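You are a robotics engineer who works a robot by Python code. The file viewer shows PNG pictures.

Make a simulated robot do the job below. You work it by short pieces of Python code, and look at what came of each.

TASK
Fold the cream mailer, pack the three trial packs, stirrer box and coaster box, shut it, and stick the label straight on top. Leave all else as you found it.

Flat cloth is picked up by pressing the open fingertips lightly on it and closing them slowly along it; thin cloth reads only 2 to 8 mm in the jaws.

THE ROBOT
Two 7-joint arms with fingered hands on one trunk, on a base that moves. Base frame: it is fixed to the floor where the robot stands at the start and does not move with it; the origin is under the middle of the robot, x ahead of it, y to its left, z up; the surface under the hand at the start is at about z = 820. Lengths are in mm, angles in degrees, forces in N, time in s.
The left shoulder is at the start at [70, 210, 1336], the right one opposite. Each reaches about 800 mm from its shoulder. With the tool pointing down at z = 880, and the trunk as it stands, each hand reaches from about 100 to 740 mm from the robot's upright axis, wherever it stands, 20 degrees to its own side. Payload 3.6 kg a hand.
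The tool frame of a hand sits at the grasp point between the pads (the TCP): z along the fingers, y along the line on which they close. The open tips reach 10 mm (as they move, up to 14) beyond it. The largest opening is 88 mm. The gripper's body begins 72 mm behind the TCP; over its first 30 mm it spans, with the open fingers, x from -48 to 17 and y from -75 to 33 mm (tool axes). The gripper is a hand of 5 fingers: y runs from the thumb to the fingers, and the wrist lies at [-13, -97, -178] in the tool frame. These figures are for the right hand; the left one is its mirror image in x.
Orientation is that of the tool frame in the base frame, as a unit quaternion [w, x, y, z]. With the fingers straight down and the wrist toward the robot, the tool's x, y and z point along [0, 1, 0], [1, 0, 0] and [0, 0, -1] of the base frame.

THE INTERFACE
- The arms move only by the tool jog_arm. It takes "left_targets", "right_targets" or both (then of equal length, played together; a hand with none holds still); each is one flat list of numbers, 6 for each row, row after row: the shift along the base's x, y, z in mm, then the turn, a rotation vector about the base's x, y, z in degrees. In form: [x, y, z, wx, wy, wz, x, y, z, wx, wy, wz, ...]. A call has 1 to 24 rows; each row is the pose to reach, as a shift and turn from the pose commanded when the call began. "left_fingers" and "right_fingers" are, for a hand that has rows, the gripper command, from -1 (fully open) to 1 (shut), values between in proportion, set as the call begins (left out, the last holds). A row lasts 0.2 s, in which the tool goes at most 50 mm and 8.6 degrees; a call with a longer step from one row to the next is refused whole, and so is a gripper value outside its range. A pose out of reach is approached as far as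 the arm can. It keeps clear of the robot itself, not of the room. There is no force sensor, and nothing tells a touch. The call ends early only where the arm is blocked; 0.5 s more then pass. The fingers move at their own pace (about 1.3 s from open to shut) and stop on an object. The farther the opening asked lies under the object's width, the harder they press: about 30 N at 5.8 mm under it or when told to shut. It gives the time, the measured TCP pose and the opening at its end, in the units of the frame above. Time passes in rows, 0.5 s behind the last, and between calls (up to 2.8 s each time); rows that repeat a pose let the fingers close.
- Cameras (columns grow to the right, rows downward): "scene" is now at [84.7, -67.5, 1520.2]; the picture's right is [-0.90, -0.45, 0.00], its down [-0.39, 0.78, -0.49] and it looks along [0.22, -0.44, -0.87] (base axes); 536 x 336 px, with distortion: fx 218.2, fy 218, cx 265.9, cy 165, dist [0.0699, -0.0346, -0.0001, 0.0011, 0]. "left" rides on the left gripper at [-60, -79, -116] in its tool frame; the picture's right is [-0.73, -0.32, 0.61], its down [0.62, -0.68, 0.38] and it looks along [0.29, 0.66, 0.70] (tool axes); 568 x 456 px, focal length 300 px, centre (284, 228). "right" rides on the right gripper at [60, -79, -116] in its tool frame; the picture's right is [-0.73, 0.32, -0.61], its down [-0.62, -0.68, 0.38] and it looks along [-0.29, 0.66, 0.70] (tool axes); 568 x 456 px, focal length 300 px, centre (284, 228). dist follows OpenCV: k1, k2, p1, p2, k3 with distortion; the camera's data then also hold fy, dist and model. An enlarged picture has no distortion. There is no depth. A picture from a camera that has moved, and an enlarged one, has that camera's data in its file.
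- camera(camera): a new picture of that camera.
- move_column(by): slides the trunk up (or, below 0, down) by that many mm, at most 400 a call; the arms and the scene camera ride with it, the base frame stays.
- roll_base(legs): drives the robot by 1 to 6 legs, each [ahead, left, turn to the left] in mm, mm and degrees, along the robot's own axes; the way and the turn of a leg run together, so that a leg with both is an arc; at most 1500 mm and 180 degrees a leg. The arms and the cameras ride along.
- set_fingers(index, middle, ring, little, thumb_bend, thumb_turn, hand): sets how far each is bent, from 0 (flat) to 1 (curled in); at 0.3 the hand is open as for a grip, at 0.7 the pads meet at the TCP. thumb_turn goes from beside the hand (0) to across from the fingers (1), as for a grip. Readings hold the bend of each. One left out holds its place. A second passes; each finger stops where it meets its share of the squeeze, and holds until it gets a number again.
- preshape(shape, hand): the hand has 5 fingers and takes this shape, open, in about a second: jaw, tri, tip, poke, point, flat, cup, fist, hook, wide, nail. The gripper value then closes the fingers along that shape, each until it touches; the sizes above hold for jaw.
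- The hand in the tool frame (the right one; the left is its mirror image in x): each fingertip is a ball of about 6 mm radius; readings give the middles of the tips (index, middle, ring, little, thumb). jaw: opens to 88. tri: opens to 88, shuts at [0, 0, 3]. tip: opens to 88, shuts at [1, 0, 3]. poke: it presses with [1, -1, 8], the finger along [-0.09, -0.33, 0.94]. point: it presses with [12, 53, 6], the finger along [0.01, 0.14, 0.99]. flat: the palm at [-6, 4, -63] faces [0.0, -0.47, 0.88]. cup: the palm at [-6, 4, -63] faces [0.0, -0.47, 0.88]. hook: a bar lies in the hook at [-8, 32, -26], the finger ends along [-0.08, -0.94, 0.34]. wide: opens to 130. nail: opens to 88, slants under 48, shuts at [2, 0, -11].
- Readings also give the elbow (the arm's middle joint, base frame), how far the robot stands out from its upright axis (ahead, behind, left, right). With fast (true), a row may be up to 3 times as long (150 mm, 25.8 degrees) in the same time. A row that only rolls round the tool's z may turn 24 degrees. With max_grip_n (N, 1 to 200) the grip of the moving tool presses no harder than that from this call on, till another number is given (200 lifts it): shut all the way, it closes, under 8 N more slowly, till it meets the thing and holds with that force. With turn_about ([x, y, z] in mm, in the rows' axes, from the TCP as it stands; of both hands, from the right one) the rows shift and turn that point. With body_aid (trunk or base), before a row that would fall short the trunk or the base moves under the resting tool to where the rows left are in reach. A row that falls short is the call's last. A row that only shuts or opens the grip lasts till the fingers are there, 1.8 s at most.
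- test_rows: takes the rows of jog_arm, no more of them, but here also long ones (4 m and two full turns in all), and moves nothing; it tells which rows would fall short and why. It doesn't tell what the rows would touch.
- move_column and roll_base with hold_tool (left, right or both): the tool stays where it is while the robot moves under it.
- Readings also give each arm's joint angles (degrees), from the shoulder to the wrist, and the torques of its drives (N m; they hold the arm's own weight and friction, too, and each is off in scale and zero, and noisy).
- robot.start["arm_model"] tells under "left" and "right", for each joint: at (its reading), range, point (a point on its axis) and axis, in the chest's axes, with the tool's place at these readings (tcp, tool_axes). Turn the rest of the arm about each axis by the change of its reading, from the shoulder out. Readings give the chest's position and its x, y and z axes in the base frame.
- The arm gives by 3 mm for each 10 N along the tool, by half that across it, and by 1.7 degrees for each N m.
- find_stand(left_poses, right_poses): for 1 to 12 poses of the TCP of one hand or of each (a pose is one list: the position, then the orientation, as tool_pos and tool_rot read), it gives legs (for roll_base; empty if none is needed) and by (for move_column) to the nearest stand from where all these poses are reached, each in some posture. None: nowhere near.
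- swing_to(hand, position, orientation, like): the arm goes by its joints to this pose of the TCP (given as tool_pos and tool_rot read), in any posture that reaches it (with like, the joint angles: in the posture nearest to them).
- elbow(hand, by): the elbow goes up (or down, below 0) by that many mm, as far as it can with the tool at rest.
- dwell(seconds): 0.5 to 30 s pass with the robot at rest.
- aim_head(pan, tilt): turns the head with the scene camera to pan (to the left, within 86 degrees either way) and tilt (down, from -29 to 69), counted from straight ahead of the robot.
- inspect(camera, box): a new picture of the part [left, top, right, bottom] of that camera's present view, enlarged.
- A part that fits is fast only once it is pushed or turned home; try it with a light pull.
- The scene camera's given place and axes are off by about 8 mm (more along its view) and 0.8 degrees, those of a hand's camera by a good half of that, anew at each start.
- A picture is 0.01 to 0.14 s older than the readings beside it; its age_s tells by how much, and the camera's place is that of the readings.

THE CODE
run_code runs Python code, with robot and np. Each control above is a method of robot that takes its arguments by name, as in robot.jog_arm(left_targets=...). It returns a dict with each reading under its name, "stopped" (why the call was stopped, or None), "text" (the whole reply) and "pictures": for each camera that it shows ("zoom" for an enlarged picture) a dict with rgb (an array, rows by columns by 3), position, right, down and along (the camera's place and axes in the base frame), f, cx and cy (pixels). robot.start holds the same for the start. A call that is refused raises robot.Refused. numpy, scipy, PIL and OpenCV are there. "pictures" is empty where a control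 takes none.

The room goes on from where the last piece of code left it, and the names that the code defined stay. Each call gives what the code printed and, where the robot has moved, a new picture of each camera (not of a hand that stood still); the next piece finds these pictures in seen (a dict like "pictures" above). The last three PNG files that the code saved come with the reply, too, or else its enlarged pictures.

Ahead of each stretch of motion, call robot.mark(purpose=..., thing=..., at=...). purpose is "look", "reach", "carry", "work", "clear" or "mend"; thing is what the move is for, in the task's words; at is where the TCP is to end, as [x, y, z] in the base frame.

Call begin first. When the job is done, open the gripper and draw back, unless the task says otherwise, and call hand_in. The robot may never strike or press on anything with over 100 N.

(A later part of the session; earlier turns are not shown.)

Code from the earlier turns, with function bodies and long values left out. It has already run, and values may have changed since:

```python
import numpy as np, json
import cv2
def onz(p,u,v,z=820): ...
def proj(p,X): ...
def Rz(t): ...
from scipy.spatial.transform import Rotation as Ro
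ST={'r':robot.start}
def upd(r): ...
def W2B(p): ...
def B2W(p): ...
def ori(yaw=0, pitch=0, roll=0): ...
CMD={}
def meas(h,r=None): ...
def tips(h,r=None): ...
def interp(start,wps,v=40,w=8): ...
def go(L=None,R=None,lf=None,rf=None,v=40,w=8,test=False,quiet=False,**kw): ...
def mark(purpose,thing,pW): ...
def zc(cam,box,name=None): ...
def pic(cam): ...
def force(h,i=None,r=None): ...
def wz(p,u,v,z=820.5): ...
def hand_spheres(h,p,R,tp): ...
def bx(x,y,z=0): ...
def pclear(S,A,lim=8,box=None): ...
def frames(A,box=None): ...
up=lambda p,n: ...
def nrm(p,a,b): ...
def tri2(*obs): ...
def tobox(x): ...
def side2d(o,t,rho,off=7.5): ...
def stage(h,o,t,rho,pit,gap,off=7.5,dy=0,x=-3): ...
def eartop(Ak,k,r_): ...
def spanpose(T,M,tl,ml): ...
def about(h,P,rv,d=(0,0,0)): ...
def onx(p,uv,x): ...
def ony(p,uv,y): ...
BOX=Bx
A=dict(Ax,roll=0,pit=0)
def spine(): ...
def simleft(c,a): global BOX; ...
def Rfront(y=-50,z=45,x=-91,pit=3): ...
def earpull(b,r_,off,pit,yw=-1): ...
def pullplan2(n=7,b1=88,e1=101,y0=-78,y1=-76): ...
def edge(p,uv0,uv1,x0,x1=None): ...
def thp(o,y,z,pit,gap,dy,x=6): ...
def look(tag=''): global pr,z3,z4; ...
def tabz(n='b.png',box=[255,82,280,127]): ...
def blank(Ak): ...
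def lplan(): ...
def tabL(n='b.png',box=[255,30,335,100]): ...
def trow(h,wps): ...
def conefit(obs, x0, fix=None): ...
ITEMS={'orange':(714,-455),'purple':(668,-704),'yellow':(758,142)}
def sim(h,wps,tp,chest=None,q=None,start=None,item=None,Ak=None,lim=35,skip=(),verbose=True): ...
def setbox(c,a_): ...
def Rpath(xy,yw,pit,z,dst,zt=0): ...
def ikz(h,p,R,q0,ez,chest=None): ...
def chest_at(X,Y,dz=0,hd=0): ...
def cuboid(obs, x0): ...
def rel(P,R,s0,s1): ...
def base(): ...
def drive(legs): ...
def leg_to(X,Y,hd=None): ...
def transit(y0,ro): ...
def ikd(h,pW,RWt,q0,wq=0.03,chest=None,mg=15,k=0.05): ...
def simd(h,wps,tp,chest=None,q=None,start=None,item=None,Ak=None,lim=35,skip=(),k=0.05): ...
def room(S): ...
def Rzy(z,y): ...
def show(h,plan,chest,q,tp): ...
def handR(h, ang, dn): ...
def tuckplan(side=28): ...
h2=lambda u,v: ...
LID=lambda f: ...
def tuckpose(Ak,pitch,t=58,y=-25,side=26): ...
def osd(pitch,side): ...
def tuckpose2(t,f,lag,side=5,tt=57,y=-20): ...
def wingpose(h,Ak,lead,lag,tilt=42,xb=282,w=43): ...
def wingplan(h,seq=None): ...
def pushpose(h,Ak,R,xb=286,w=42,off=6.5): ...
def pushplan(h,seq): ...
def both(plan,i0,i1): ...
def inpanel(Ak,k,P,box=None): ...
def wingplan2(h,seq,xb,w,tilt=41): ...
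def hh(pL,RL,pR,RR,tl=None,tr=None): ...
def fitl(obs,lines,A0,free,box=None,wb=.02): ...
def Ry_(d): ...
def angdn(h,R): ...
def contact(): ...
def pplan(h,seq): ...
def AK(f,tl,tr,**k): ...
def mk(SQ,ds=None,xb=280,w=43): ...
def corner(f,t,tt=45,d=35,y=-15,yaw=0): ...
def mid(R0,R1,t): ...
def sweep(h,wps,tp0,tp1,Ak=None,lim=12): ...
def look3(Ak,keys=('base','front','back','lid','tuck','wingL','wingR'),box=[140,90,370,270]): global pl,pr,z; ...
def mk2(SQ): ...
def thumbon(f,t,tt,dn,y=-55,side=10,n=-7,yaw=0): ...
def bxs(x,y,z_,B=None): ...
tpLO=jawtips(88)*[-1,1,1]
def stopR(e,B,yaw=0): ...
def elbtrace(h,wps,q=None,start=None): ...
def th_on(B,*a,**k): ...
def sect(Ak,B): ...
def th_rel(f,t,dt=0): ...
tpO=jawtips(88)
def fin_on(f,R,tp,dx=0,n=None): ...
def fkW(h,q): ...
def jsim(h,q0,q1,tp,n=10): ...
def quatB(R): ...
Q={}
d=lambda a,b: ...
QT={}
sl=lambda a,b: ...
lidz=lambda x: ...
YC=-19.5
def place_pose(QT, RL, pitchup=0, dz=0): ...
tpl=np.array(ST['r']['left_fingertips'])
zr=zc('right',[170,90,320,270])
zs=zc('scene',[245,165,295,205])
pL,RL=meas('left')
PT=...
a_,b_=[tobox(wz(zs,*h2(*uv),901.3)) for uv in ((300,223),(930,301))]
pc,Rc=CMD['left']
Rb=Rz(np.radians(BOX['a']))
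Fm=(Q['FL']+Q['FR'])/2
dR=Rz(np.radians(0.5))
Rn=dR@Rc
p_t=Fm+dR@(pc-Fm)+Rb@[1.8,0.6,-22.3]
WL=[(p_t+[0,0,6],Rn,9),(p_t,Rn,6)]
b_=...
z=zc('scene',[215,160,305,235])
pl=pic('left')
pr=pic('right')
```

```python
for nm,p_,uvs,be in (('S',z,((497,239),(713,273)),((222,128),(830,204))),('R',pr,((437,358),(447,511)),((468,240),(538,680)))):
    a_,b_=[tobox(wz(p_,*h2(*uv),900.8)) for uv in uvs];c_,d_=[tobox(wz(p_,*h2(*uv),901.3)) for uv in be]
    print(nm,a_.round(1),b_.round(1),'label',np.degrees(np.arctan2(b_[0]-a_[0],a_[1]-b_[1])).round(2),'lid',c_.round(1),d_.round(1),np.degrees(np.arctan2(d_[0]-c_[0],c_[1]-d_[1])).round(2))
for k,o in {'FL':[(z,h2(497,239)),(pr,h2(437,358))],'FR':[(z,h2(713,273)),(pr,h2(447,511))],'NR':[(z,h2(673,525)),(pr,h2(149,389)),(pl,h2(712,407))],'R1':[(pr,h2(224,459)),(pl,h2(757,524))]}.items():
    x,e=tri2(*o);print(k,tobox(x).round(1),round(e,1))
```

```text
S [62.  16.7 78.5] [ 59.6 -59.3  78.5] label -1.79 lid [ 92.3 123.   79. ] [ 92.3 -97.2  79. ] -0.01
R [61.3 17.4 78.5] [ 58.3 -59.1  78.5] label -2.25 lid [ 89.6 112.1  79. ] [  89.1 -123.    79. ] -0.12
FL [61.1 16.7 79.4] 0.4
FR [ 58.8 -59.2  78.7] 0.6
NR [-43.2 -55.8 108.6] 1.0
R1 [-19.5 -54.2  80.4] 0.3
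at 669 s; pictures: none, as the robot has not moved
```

```python
mark('reach','label',bx(41.6,YC,110))
r=upd(robot.set_fingers(hand='right',index=0.47,middle=0.68,ring=0.68,little=0.55,thumb_bend=0.59,thumb_turn=1.0))
tpC=np.array(r['right_fingertips']);print(tpC)
def comb(tp,yaw=58):
    # level the three tips (index, middle, thumb) on the lid's plane
    P=tp[[0,1,4]];n=np.cross(P[1]-P[0],P[2]-P[0]);n/=np.linalg.norm(n)*np.sign(n[2])
    R=ori(BOX['a']+yaw,0);dn=-frames(A)['lid'][0][:,2]*-1;dn=dn*np.sign(-dn[2])
    v=np.cross(R@n,dn);R=Ro.from_rotvec(v/np.linalg.norm(v)*np.arcsin(np.linalg.norm(v))).as_matrix()@R
    o=(Rb.T@R@P.T).T;c=(o.max(0)+o.min(0))/2;print('tips',(o-c).round(1).tolist(),'ring',(Rb.T@R@tp[2]-c).round(1));return R,c
RC,cC=comb(tpC)
def dab(x,dz=0): return bx(x-cC[0],YC-cC[1],lidz(x)+0.8+6-cC[2]+dz)
pc,Rc=CMD['left'];Cn=bx(3.5,YC,80);dR=Rz(np.radians(2.0));WL=[(Cn+dR@(pc-Cn)+Rb@[0.5,0,0],dR@Rc)]
WR=[(dab(41.6,45)+Rb@[0,-30,0],RC),(dab(41.6,16),RC,16)]
simd('right',WR+[(dab(41.6),RC),(dab(-34.6),RC)],tpC,skip=tuple(ITEMS),lim=50);print(hh(*WL[0],dab(41.6),RC,tpl,tpC))
go(R=WR+[(dab(41.6),RC),(dab(41.6,30),RC)],v=28,test=True)
```

```text
[[  4.8  31.4   3.9]
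 [ -8.7   7.6   3.2]
 [-23.2   8.   -0.8]
 [-36.1  23.7 -10. ]
 [  0.2 -18.8   3. ]]
tips [[11.3, 22.5, 0.3], [10.2, -4.8, 0.3], [-11.3, -22.5, -0.3]] ring [ 22.6 -12.3   4.3]
0 [ 387. -200.  955.] [ 34  39 -62 117  37 -60  18] e0 elb [ 191. -543. 1114.] {'h:box': 46}
1 [ 392. -170.  926.] [ 33  33 -64 111  32 -58  18] e0 elb [ 196. -514. 1096.] {'h:box': 17}
2 [ 392. -170.  910.] [ 32  32 -65 108  31 -55  17] e0 elb [ 192. -512. 1091.] {'h:box': 1}
3 [ 316. -160.  908.] [ 23  34 -67 120  19 -61  25] e0 elb [ 154. -519. 1074.] {'h:box': 1}
(46, 'ix_t', 'th_p')
9 rows: every row is in reach
right fingertips at the last pose, as now bent (base frame): [[336.0, -271.0, 937.0], [324.0, -295.0, 937.0], [331.0, -307.0, 940.0], [351.0, -310.0, 951.0], [296.0, -301.0, 936.0]]
at 670 s; pictures: scene, right
```

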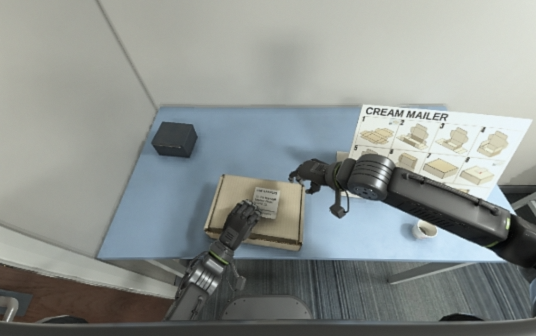

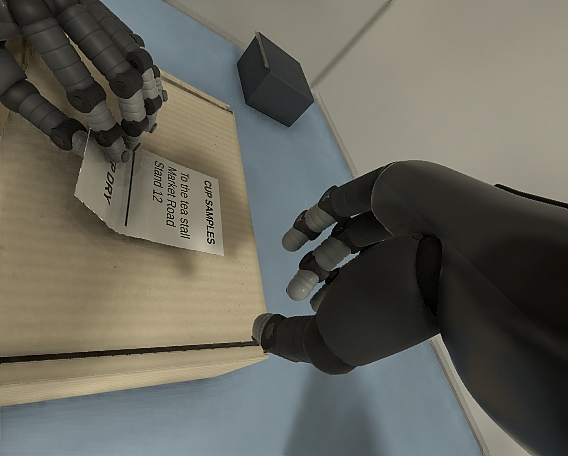

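```python
mark('carry','label',WL[0][0])
go(L=WL,w=1)
z=zc('scene',[215,160,305,235]);zr=zc('right',[70,100,290,280]);up(z,'z.png');up(zr,'pr.png')
```

```text
t 670.8 stopped None
left W [ 324.9 -140.7  917.2] off [-0.8 -0.4 -0.3] [ 0.3  0.2 -0.2] w 0.0 fingers q [-29   6 -18 101 -30  30  26] elb [ -92.   66. 1034.]
right W [ 378.4 -259.5  977.9] off [-0.8 -1.4 -1.4] [0.2 0.  0.1] w 35.8 fingers q [ 29  54 -57 125  42 -48  15] elb [ 153. -606. 1150.]
at 671 s; pictures: scene, z.png, pr.png
```

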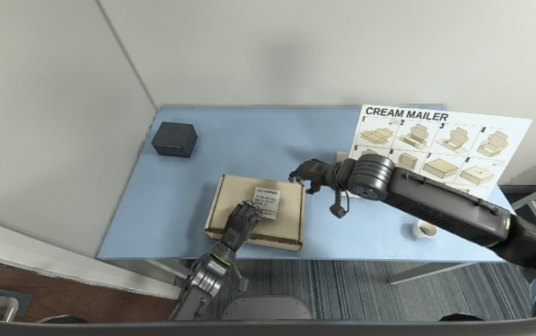

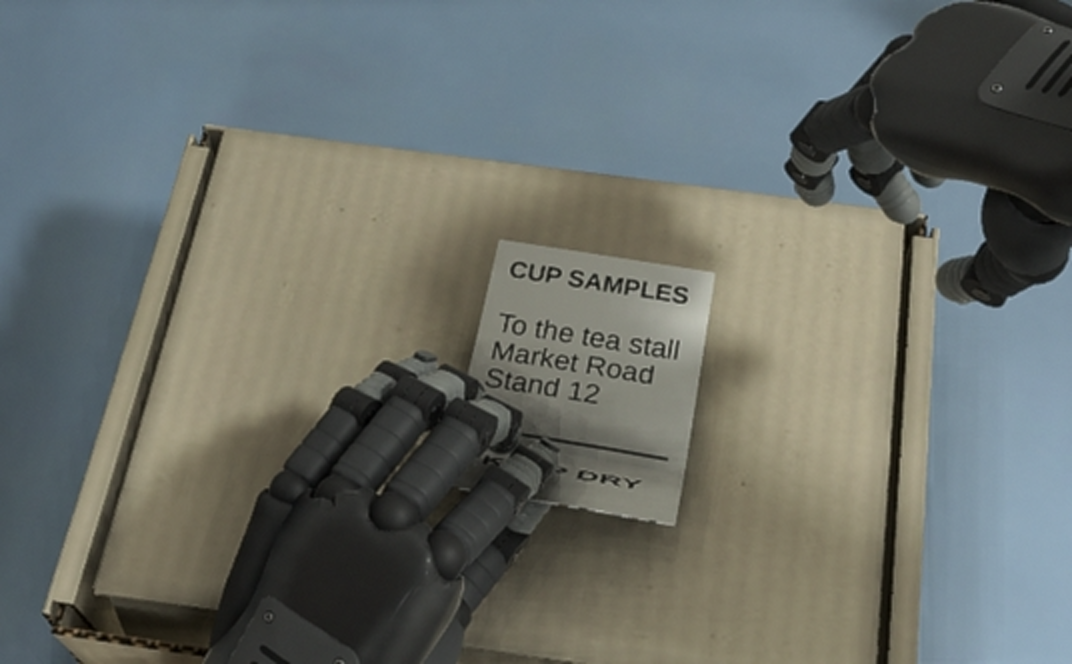

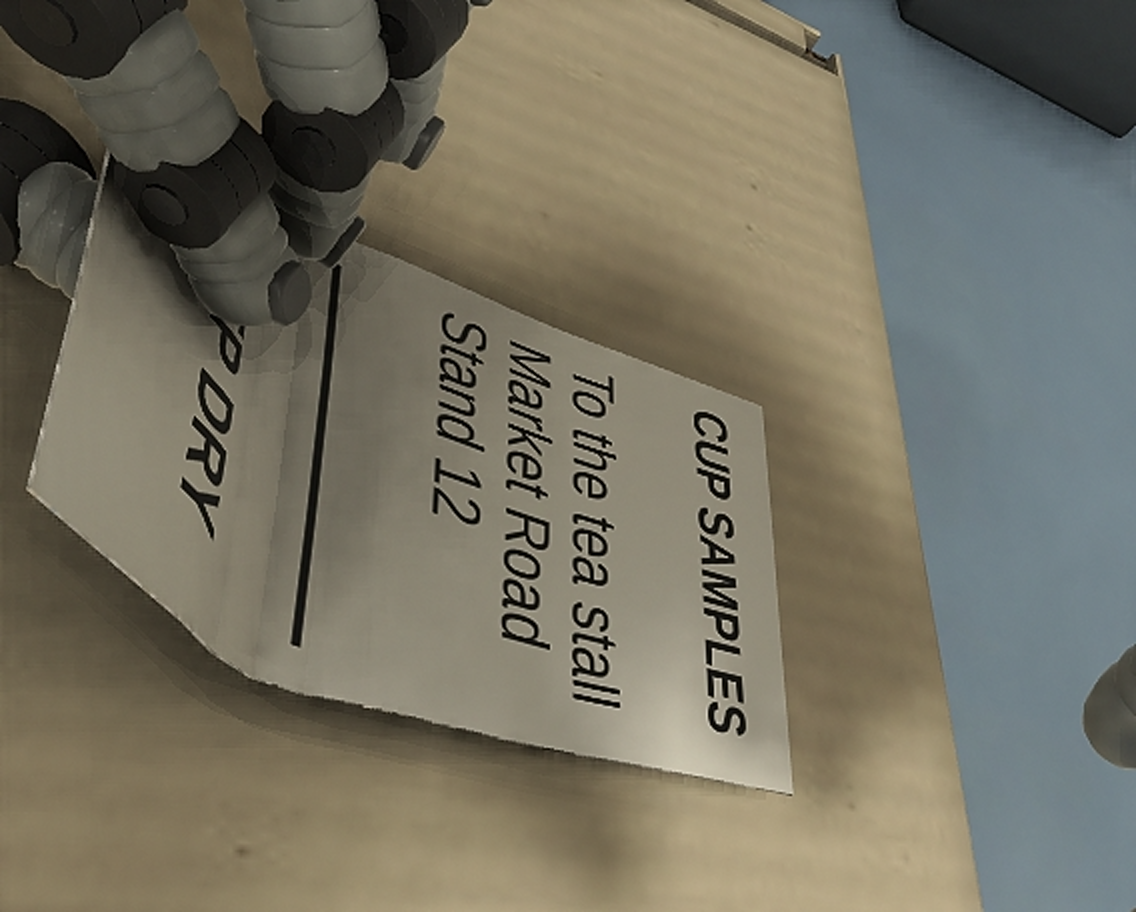

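```python
def edgefit(p,a,b,half=7,n=40):
    g=cv2.GaussianBlur(p['rgb'].astype(np.float32),(0,0),0.8);a=np.array(a)/2;b=np.array(b)/2;t=(b-a)/np.linalg.norm(b-a);nn=np.array([-t[1],t[0]]);P=[]
    s=np.arange(-half/2,half/2+.01,.1)
    for u in np.linspace(0,1,n):
        c=a+(b-a)*u;xy=(c+s[:,None]*nn-.25).astype(np.float32);v=cv2.remap(g,xy[:,:1],xy[:,1:],cv2.INTER_CUBIC)[:,0]
        d=np.linalg.norm(np.gradient(cv2.GaussianBlur(v,(1,9),3),axis=0),axis=1);P.append(c+s[d.argmax()]*nn)
    return np.array(P)
def edgeang(p,a,b,zf,half=7):
    P=edgefit(p,a,b,half);X=np.array([tobox(B2W(onz(p,*uv,zf))) for uv in P]);X=np.array([tobox(B2W(onz(p,*uv,822.3+lidz(x[0])+.4))) for uv,x in zip(P,X)])
    m=X[:,:2].mean(0);u,s,vt=np.linalg.svd(X[:,:2]-m);d=vt[0];return m.round(1),round((np.degrees(np.arctan2(d[1],d[0]))+45)%90-45,2),round(s[1]/np.sqrt(len(X)),2)
print('S label far',edgeang(z,(505,241),(708,272),901),'right',edgeang(z,(714,280),(697,400),901),'lid back',edgeang(z,(240,130),(780,197),901),'lid left',edgeang(z,(220,140),(98,585),900,5))
print('R label far',edgeang(zr,(762,415),(791,785),901),'right',edgeang(zr,(600,761),(785,794),901),'lid back',edgeang(zr,(845,80),(980,900),901))
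```

```text
S label far (array([ 61.1, -21.9]), np.float64(-1.51), np.float64(0.11)) right (array([ 34.5, -59.2]), np.float64(-1.64), np.float64(0.09)) lid back (array([92.7, 17.7]), np.float64(0.09), np.float64(0.24)) lid left (array([  2.2, 122.1]), np.float64(-0.07), np.float64(0.13))
R label far (array([ 59.8, -23.9]), np.float64(-1.53), np.float64(0.03)) right (array([ 42.8, -59.1]), np.float64(-2.83), np.float64(0.05)) lid back (array([91. , 12.4]), np.float64(0.16), np.float64(0.15))
at 671 s; pictures: none, as the robot has not moved
```

```python
YC=-20.6
OR=np.array([0.5,1.5,1.2])
WR=[(dab(42,45)+Rb@[0,-30,0]+OR,RC),(dab(42,12)+OR,RC,18),(dab(42,-6)+OR,RC,6)]
mark('work','label',WR[-1][0])
go(R=WR,v=28);print(force('right')[0],ST['r']['right_fingertips'],[ (tobox(t)-[0,0,lidz(tobox(t)[0])]).round(1) for t in tips('right')])
pr=pic('right');up(pr,'pr.png')
```

```text
t 673.1 stopped None
left W [ 325.1 -141.3  917.6] off [-0.6 -1.   0.1] [ 0.3  0.2 -0.2] w 0.0 fingers q [-29   6 -18 101 -30  30  26] elb [ -89.   69. 1034.]
right W [ 391.  -167.1  909.4] off [-1.3  2.6  4.2] [0.1 0.1 0. ] w 35.9 fingers q [ 32  32 -66 109  31 -56  18] elb [ 196. -509. 1088.]
[-0.3  0.9 -6.6] [[4.8, 31.4, 3.9], [-8.7, 7.6, 3.2], [-23.2, 8.0, -0.8], [-36.1, 23.7, -10.0], [-1.0, -18.9, 2.0]] [array([52. ,  5.9,  6.3]), array([ 50.8, -21.5,   6.3]), array([ 63.3, -28.9,   9.9]), array([ 82.4, -22.7,  19. ]), array([ 30.3, -39.9,   7.2])]
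at 673 s; pictures: scene, right, pr.png
```

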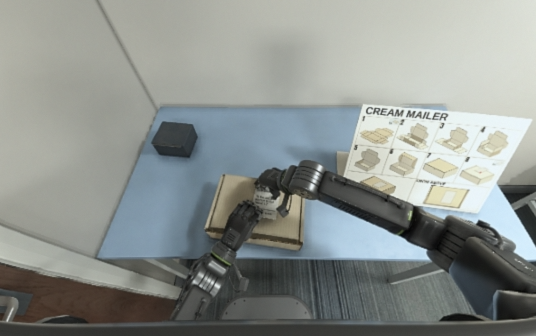

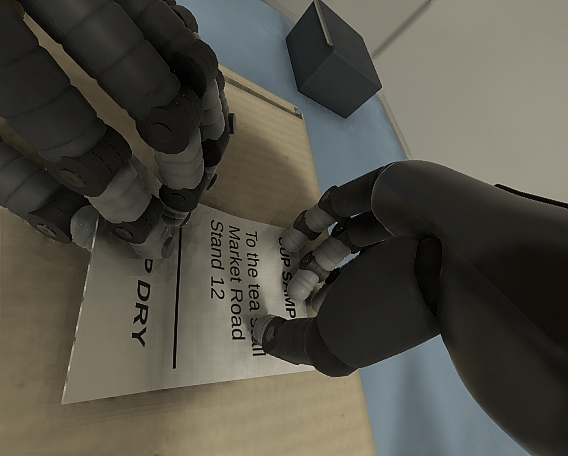

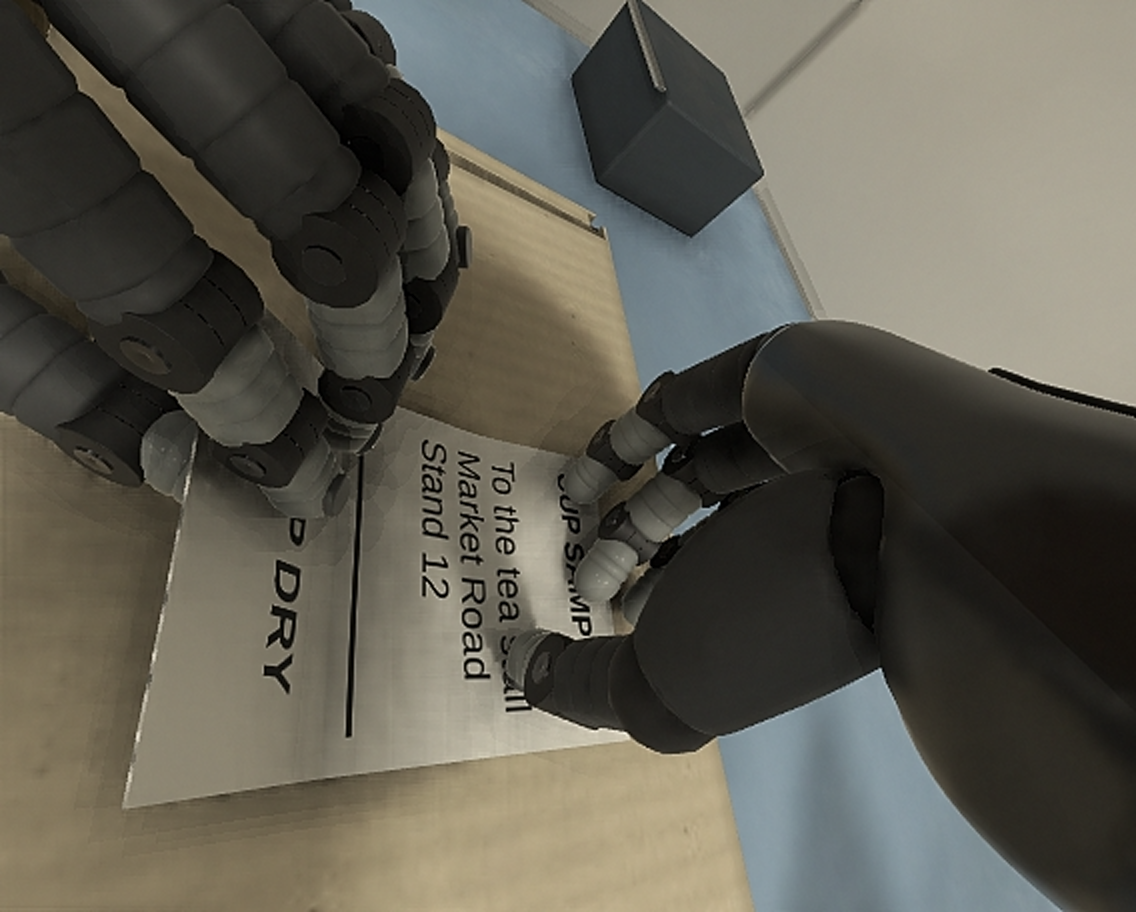

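```python
pc,Rc=CMD['left']
WL=[(pc+Rb@[-32,0,1],Rc,11),(pc+Rb@[-55,25,22],Rc,22),(pc+Rb@[-45,125,85],Rc,40)]
tpo=tpl.copy();tpo[:2]=[[-5,28,3],[9,28,3]]
simd('left',WL,tpo,skip=tuple(ITEMS),lim=50)
r=go(L=WL,test=True)
if 'every row is in reach' in r['text']:
    mark('clear','label',WL[-1][0])
    upd(robot.set_fingers(hand='left',index=0.5,middle=0.5,ring=0.5))
    go(L=WL)
    z=zc('scene',[190,150,320,262]);pr=pic('right');up(z,'z.png');up(pr,'pr.png')
```

```text
0 [ 294. -136.  919.] [-34   6 -17 103 -30  32  24] e0 elb [-119.   70. 1045.] {'h:box': 4}
1 [ 275. -108.  940.] [-39  10 -15 111 -29  32  26] e0 elb [-142.   93. 1062.] {'h:box': 13}
2 [ 298.  -10. 1003.] [-42  25  -3 123 -22  26  38] e0 elb [-138.  175. 1088.] {'h:box': 37}
8 rows: every row is in reach
left fingertips at the last pose, as now bent (base frame): [[279.0, -118.0, 1007.0], [291.0, -109.0, 1008.0], [301.0, -101.0, 1017.0], [309.0, -90.0, 1032.0], [271.0, -113.0, 1001.0]]
t 678.1 stopped None
left W [ 299.7   -9.3 1002.9] off [1.4 1.  0.4] [-0.2 -0.1 -0.1] w 15.0 fingers q [-42  24  -3 123 -23  27  40] elb [-138.  169. 1088.]
right W [ 392.  -168.1  912.2] off [-0.3  1.6  7. ] [0.2 0.  0.2] w 34.5 fingers q [ 32  32 -66 109  31 -56  18] elb [ 196. -513. 1090.]
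at 678 s; pictures: scene, left, z.png, pr.png
```

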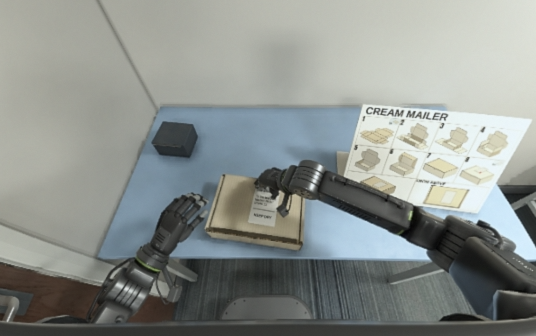

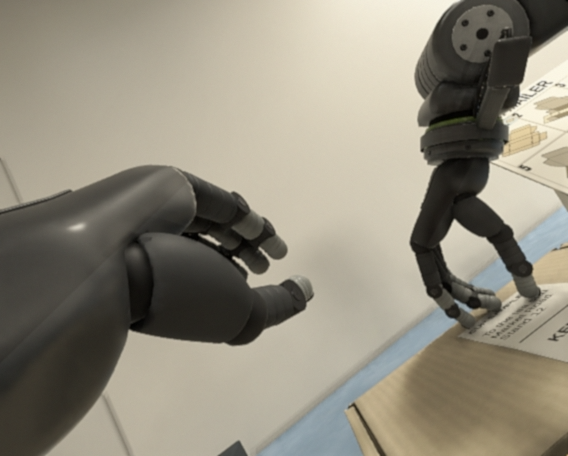

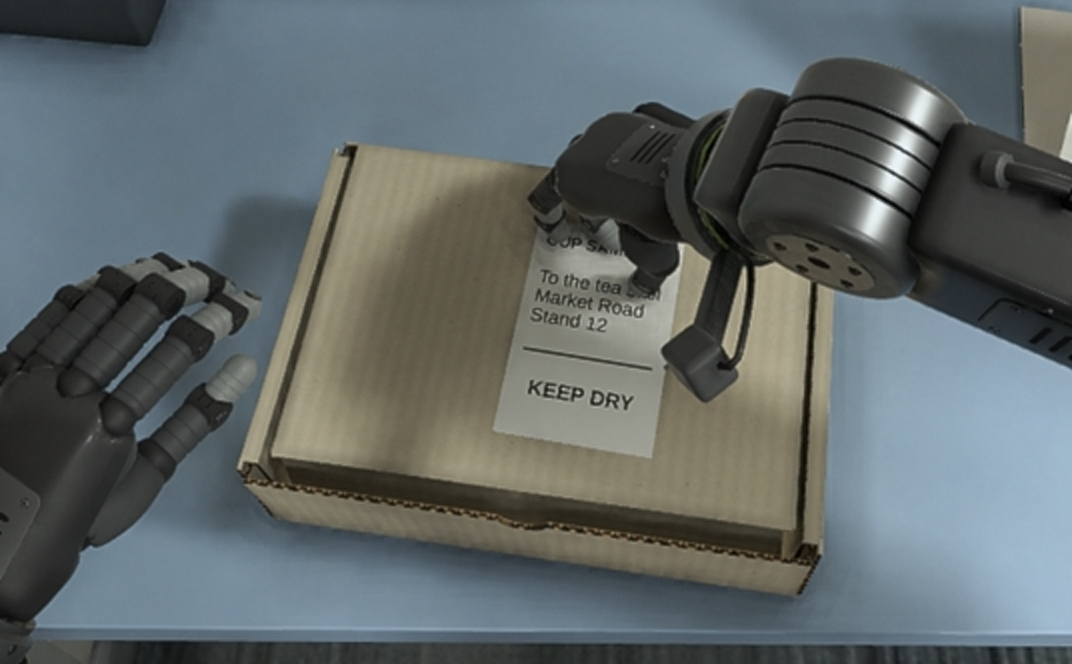

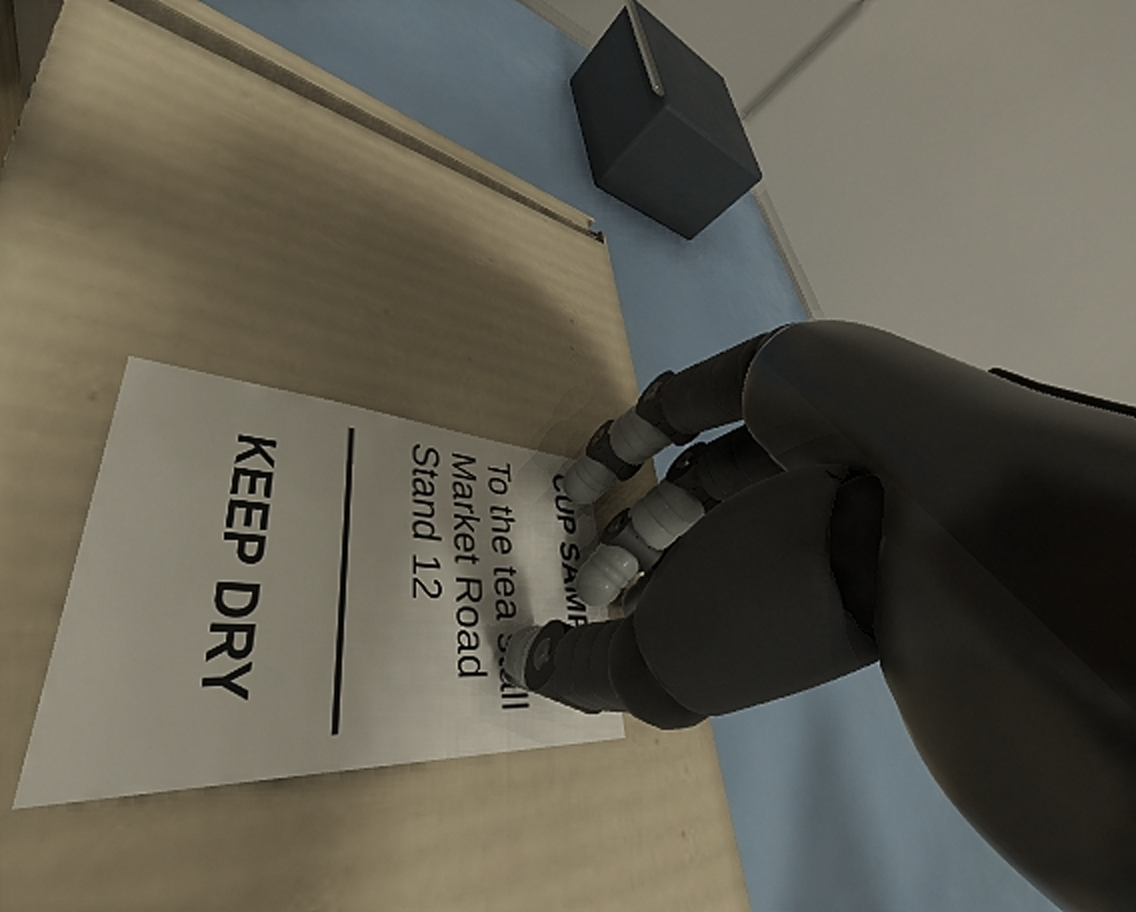

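```python
NL_,e1=tri2((z,h2(493,431)),(pr,h2(129,356)));NR_,e2=tri2((z,h2(653,459)),(pr,h2(12,808)));print(tobox(NL_).round(1),tobox(NR_).round(1),e1,e2,force('right')[0])
nm_=tobox((NL_+NR_)/2);xs=(nm_[0]+57.2,nm_[0]+20.5);ys=(nm_[1]-1.6,nm_[1]-0.5);print(xs,ys)
def dab2(x,y,dz): return bx(x-cC[0],y-1.2-cC[1],lidz(x)+0.8+6-cC[2]+dz)+[0.8,0,1.2]
pc=CMD['right'][0];WR=[(pc+[0,0,16],RC,16)]
for x,y in zip(xs,ys):
    WR+=[(dab2(x,y,11),RC,20),(dab2(x,y,-6.5),RC,6),(dab2(x,y,-6.5),RC),(dab2(x,y,-6.5),RC)]
    if x==xs[0]: WR+=[(dab2(x,y,11),RC,18)]
mark('work','label',WR[-1][0])
go(R=WR);print(force('right')[0],[ (tobox(t)-[0,0,lidz(tobox(t)[0])]).round(1) for t in tips('right')])
pr=pic('right');up(pr,'pr.png');zl=zc('left',[380,270,568,420]);up(zl,'pl.png')
```

```text
[-50.6  20.8  71.4] [-52.9 -56.8  71. ] 0.09016383308391271 0.5610818378900801 [ 0.5  0.7 -9.5]
(np.float64(5.428955168889267), np.float64(-31.271044831110736)) (np.float64(-19.567465917017845), np.float64(-18.467465917017844))
t 682.0 stopped None
left W [ 300.    -9.5 1003.2] off [1.7 0.8 0.7] [-0.2 -0.1 -0.1] w 15.0 fingers q [-42  24  -3 123 -23  27  40] elb [-138.  169. 1088.]
right W [ 319.2 -158.6  908.2] off [-1.   1.7  5.6] [0.1 0.  0.1] w 35.0 fingers q [ 24  34 -67 120  20 -61  25] elb [ 157. -519. 1072.]
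[-0.9  1.5 -9.2] [array([-20.4,   4.5,   7.2]), array([-21.1, -23.4,   7. ]), array([ -9. , -30.3,  10.8]), array([ 10.1, -24. ,  20. ]), array([-43. , -40.9,   7.5])]
at 682 s; pictures: scene, right, pr.png, pl.png
```

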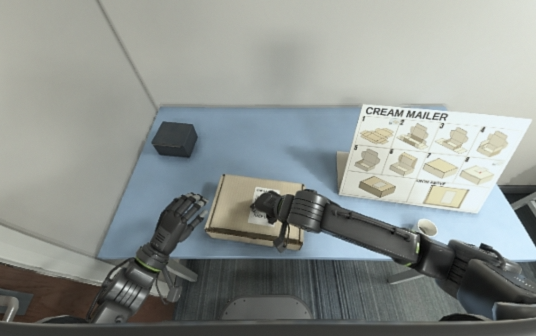

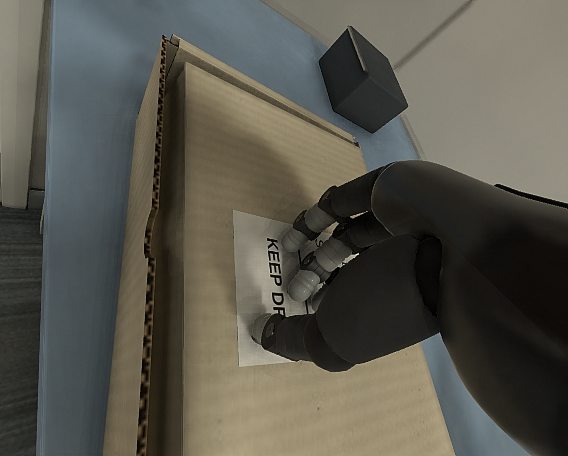

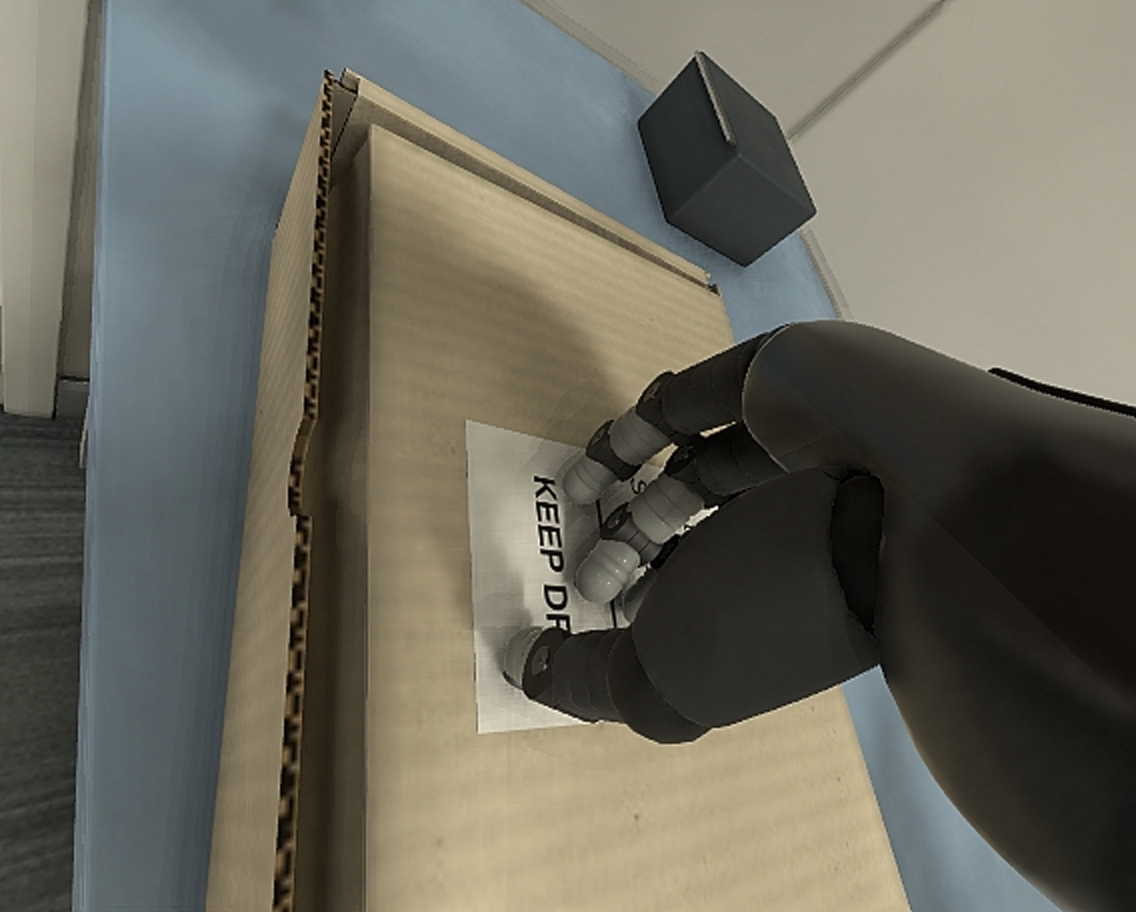

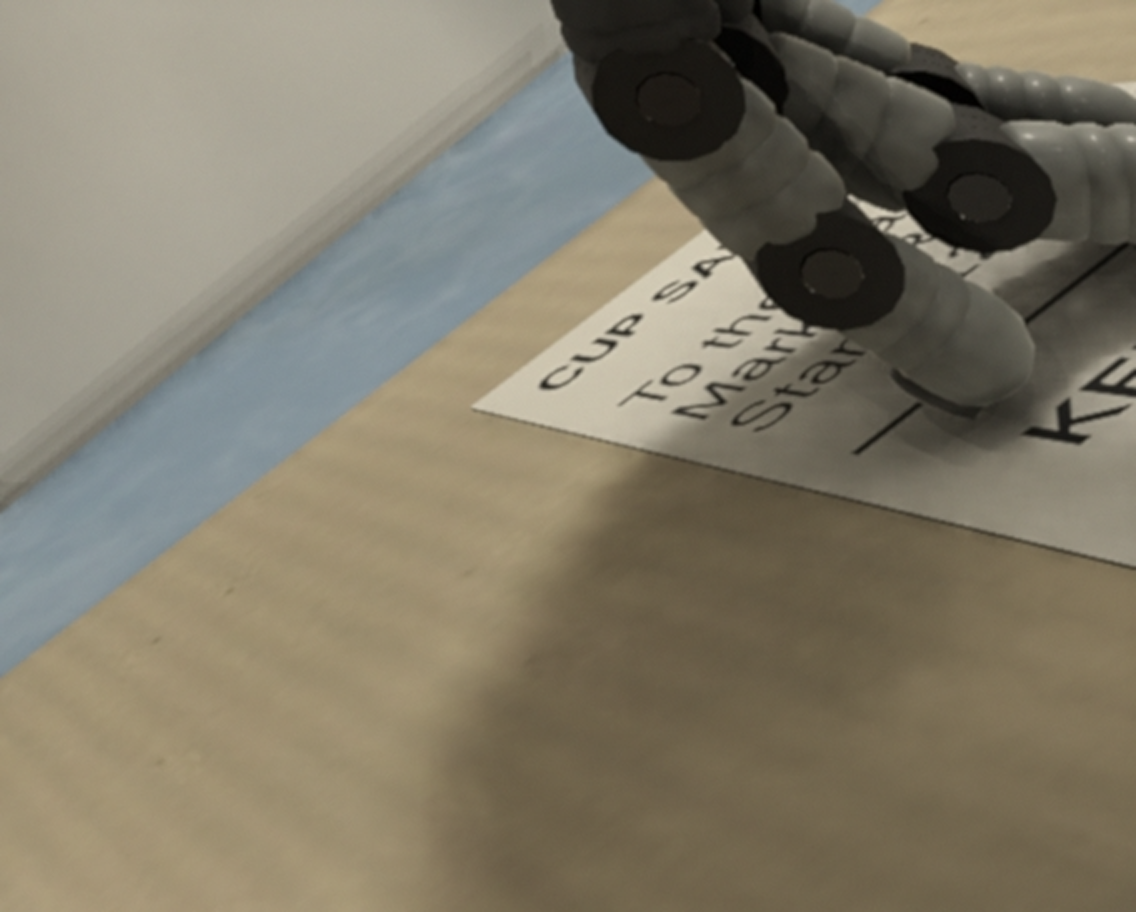

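```python
zl=zc('left',[468,280,568,370]);up(zl,'pl.png');zr=zc('right',[225,200,365,375]);up(zr,'pr.png')
print(ST['r']['right_fingertips'],tpC.tolist())
```

```text
[[4.8, 31.4, 3.9], [-9.3, 7.3, 3.3], [-23.2, 8.0, -0.8], [-36.1, 23.7, -10.0], [0.0, -19.1, 2.6]] [[4.8, 31.4, 3.9], [-8.7, 7.6, 3.2], [-23.2, 8.0, -0.8], [-36.1, 23.7, -10.0], [0.2, -18.8, 3.0]]
at 682 s; pictures: pl.png, pr.png
```

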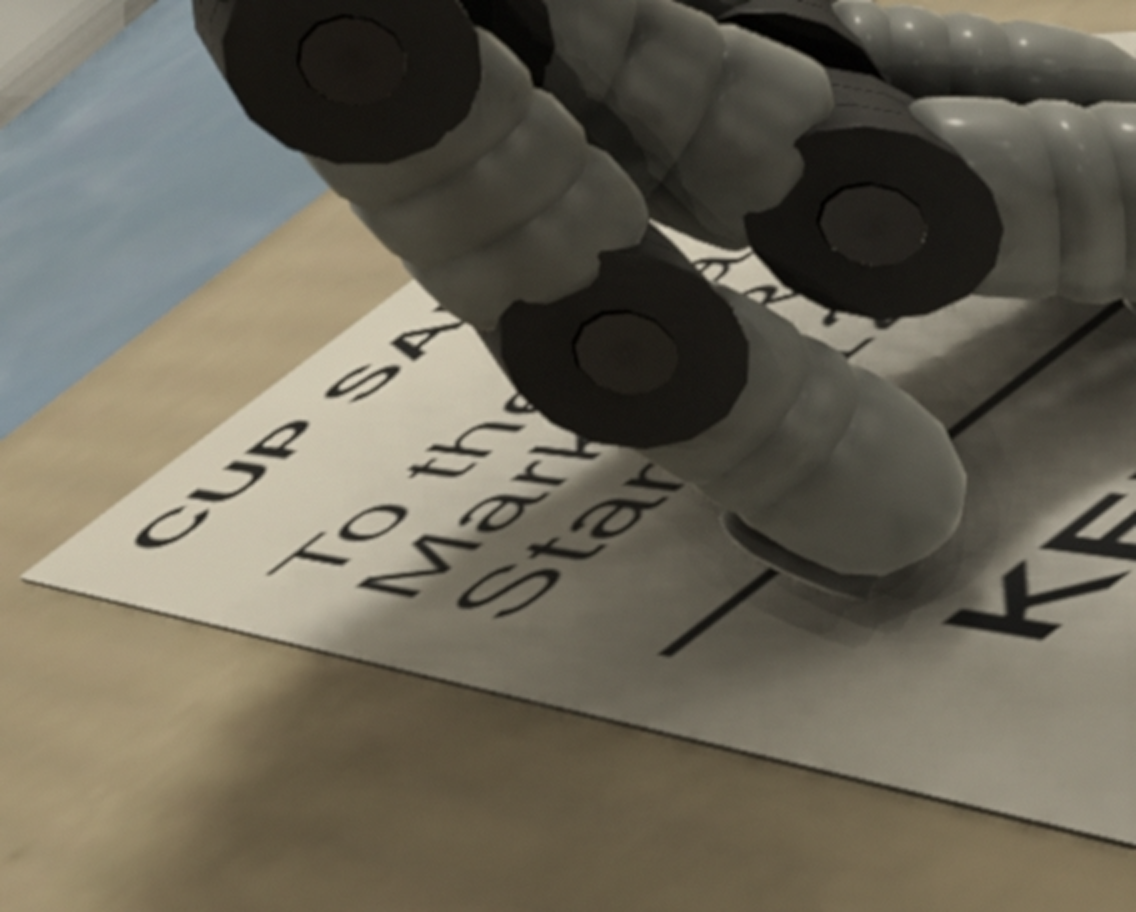

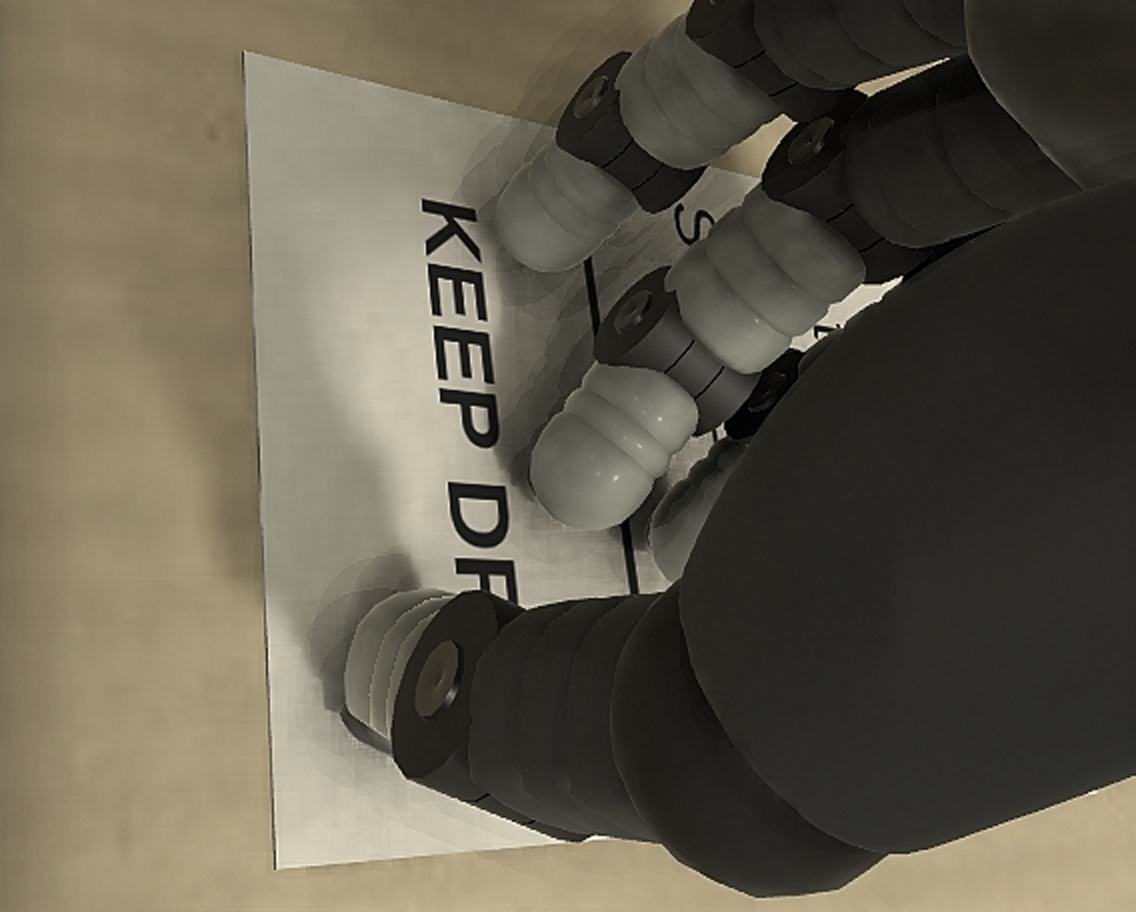

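```python
pc=CMD['right'][0];WR=[(pc+[0,0,16],RC,16)]
XS=((-36.5,8.5),(0,7.5),(38,6.5))
for i,(x,y) in enumerate(XS):
    WR+=[(dab2(x,y,10),RC,20),(dab2(x,y,-6.5),RC,6),(dab2(x,y,-6.5),RC),(dab2(x,y,-6.5),RC)]
    if i<2: WR+=[(dab2(x,y,10),RC,18)]
print(len(interp(CMD['right'],WR)),hh(*meas('left'),WR[2][0],RC,tpo,tpC))
mark('work','label',WR[-1][0])
go(R=WR[:11],quiet=True);go(R=WR[11:]);print(force('right')[0],[ (tobox(t)-[0,0,lidz(tobox(t)[0])]).round(1) for t in tips('right')])
pr=pic('right');up(pr,'pr.png')
```

```text
24 (89, 'th_t', 'ix_p')
t 688.1 stopped None
left W [ 299.8  -10.6 1003.1] off [ 1.5 -0.3  0.6] [-0.1 -0.   0.1] w 15.0 fingers q [-42  24  -3 123 -23  27  40] elb [-138.  169. 1088.]
right W [ 394.6 -146.7  910.9] off [ 2.4 -1.7  6.4] [0.1 0.1 0.2] w 34.6 fingers q [ 32  28 -65 106  30 -57  18] elb [ 203. -493. 1081.]
[ -0.8   2.8 -10.5] [array([52.7, 26.6,  7.8]), array([52. , -1.3,  7.6]), array([64.1, -8.2, 11.4]), array([83.2, -1.9, 20.5]), array([ 31.2, -17.6,   7.7])]
at 688 s; pictures: scene, right, pr.png
```

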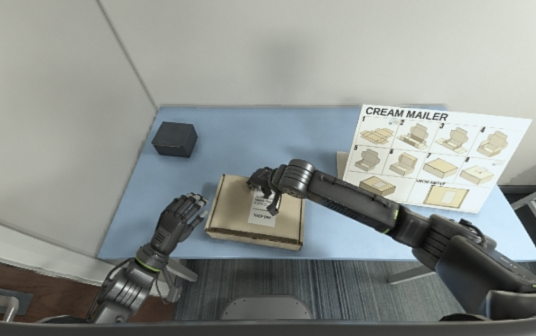

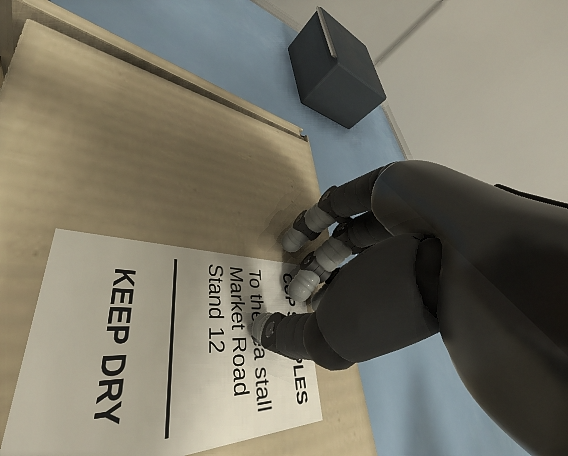

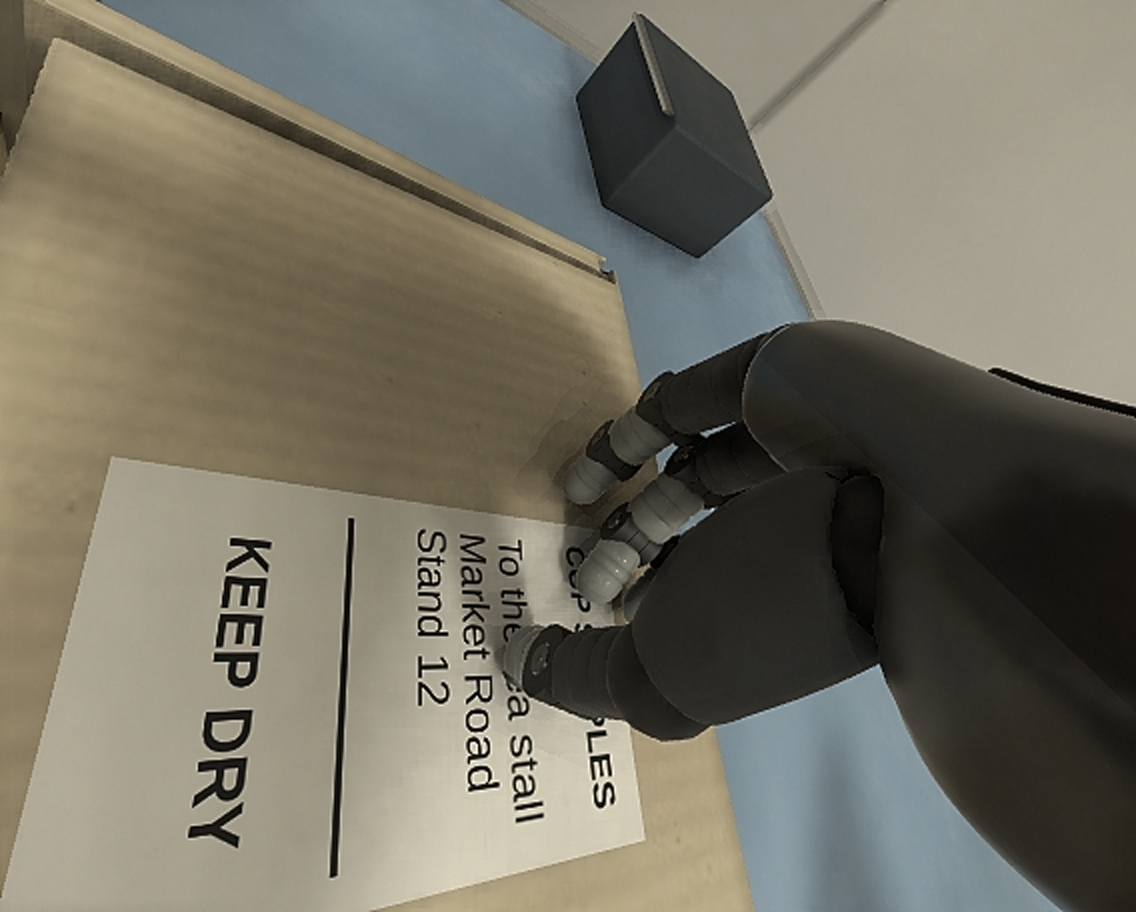

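```python
pc=CMD['right'][0];WR=[(pc+[0,0,40],RC,22),(np.array([370,-220,1000.]),RC),(np.array([345,-300,1005.]),ori(45,15))]
WL=[(CMD['left'][0]+[15,25,12],CMD['left'][1],8)]
simd('right',WR,tpO,skip=tuple(ITEMS),lim=70);simd('left',WL,tpLO,skip=tuple(ITEMS),lim=70)
mark('clear','label',WR[-1][0])
go(R=WR[:1],quiet=True)
go(R=WR[1:],L=WL,lf=-1,rf=-1,v=35)
z=zc('scene',[190,150,320,262]);up(z,'z.png');pr=pic('right');up(pr,'pr.png');pl=pic('left');up(pl,'pl.png')
```

```text
0 [ 392. -145.  945.] [ 35  29 -64 111  32 -63  20] e0 elb [ 207. -493. 1092.] {'h:box': 16}
1 [ 370. -220. 1000.] [ 35  44 -58 127  41 -65  20] e0 elb [ 185. -566. 1131.] {'h:box': 50}
2 [ 345. -300. 1005.] [ 16  68 -49 136  32 -36  27] e0 elb [  93. -648. 1194.] {}
0 [ 313.   15. 1015.] [-41  28   0 123 -21  26  43] e0 elb [-128.  192. 1091.] {'h:box': 53, 'a:wall': 66, 'a:handle': 69}
t 690.8 stopped None
left W [ 314.8   14.2 1014.4] off [ 1.4 -0.6 -0.1] [-0.2 -0.   0. ] w 88.0 jaw q [-41  28   1 123 -21  27  43] elb [-126.  189. 1095.]
right W [ 344.9 -303.3 1006.6] off [-0.1 -3.3  1.6] [-0.  -0.2  0.3] w 80.8 jaw q [ 17  69 -49 137  32 -36  27] elb [  95. -650. 1196.]
at 692 s; pictures: scene, right, left, z.png, pr.png, pl.png
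```

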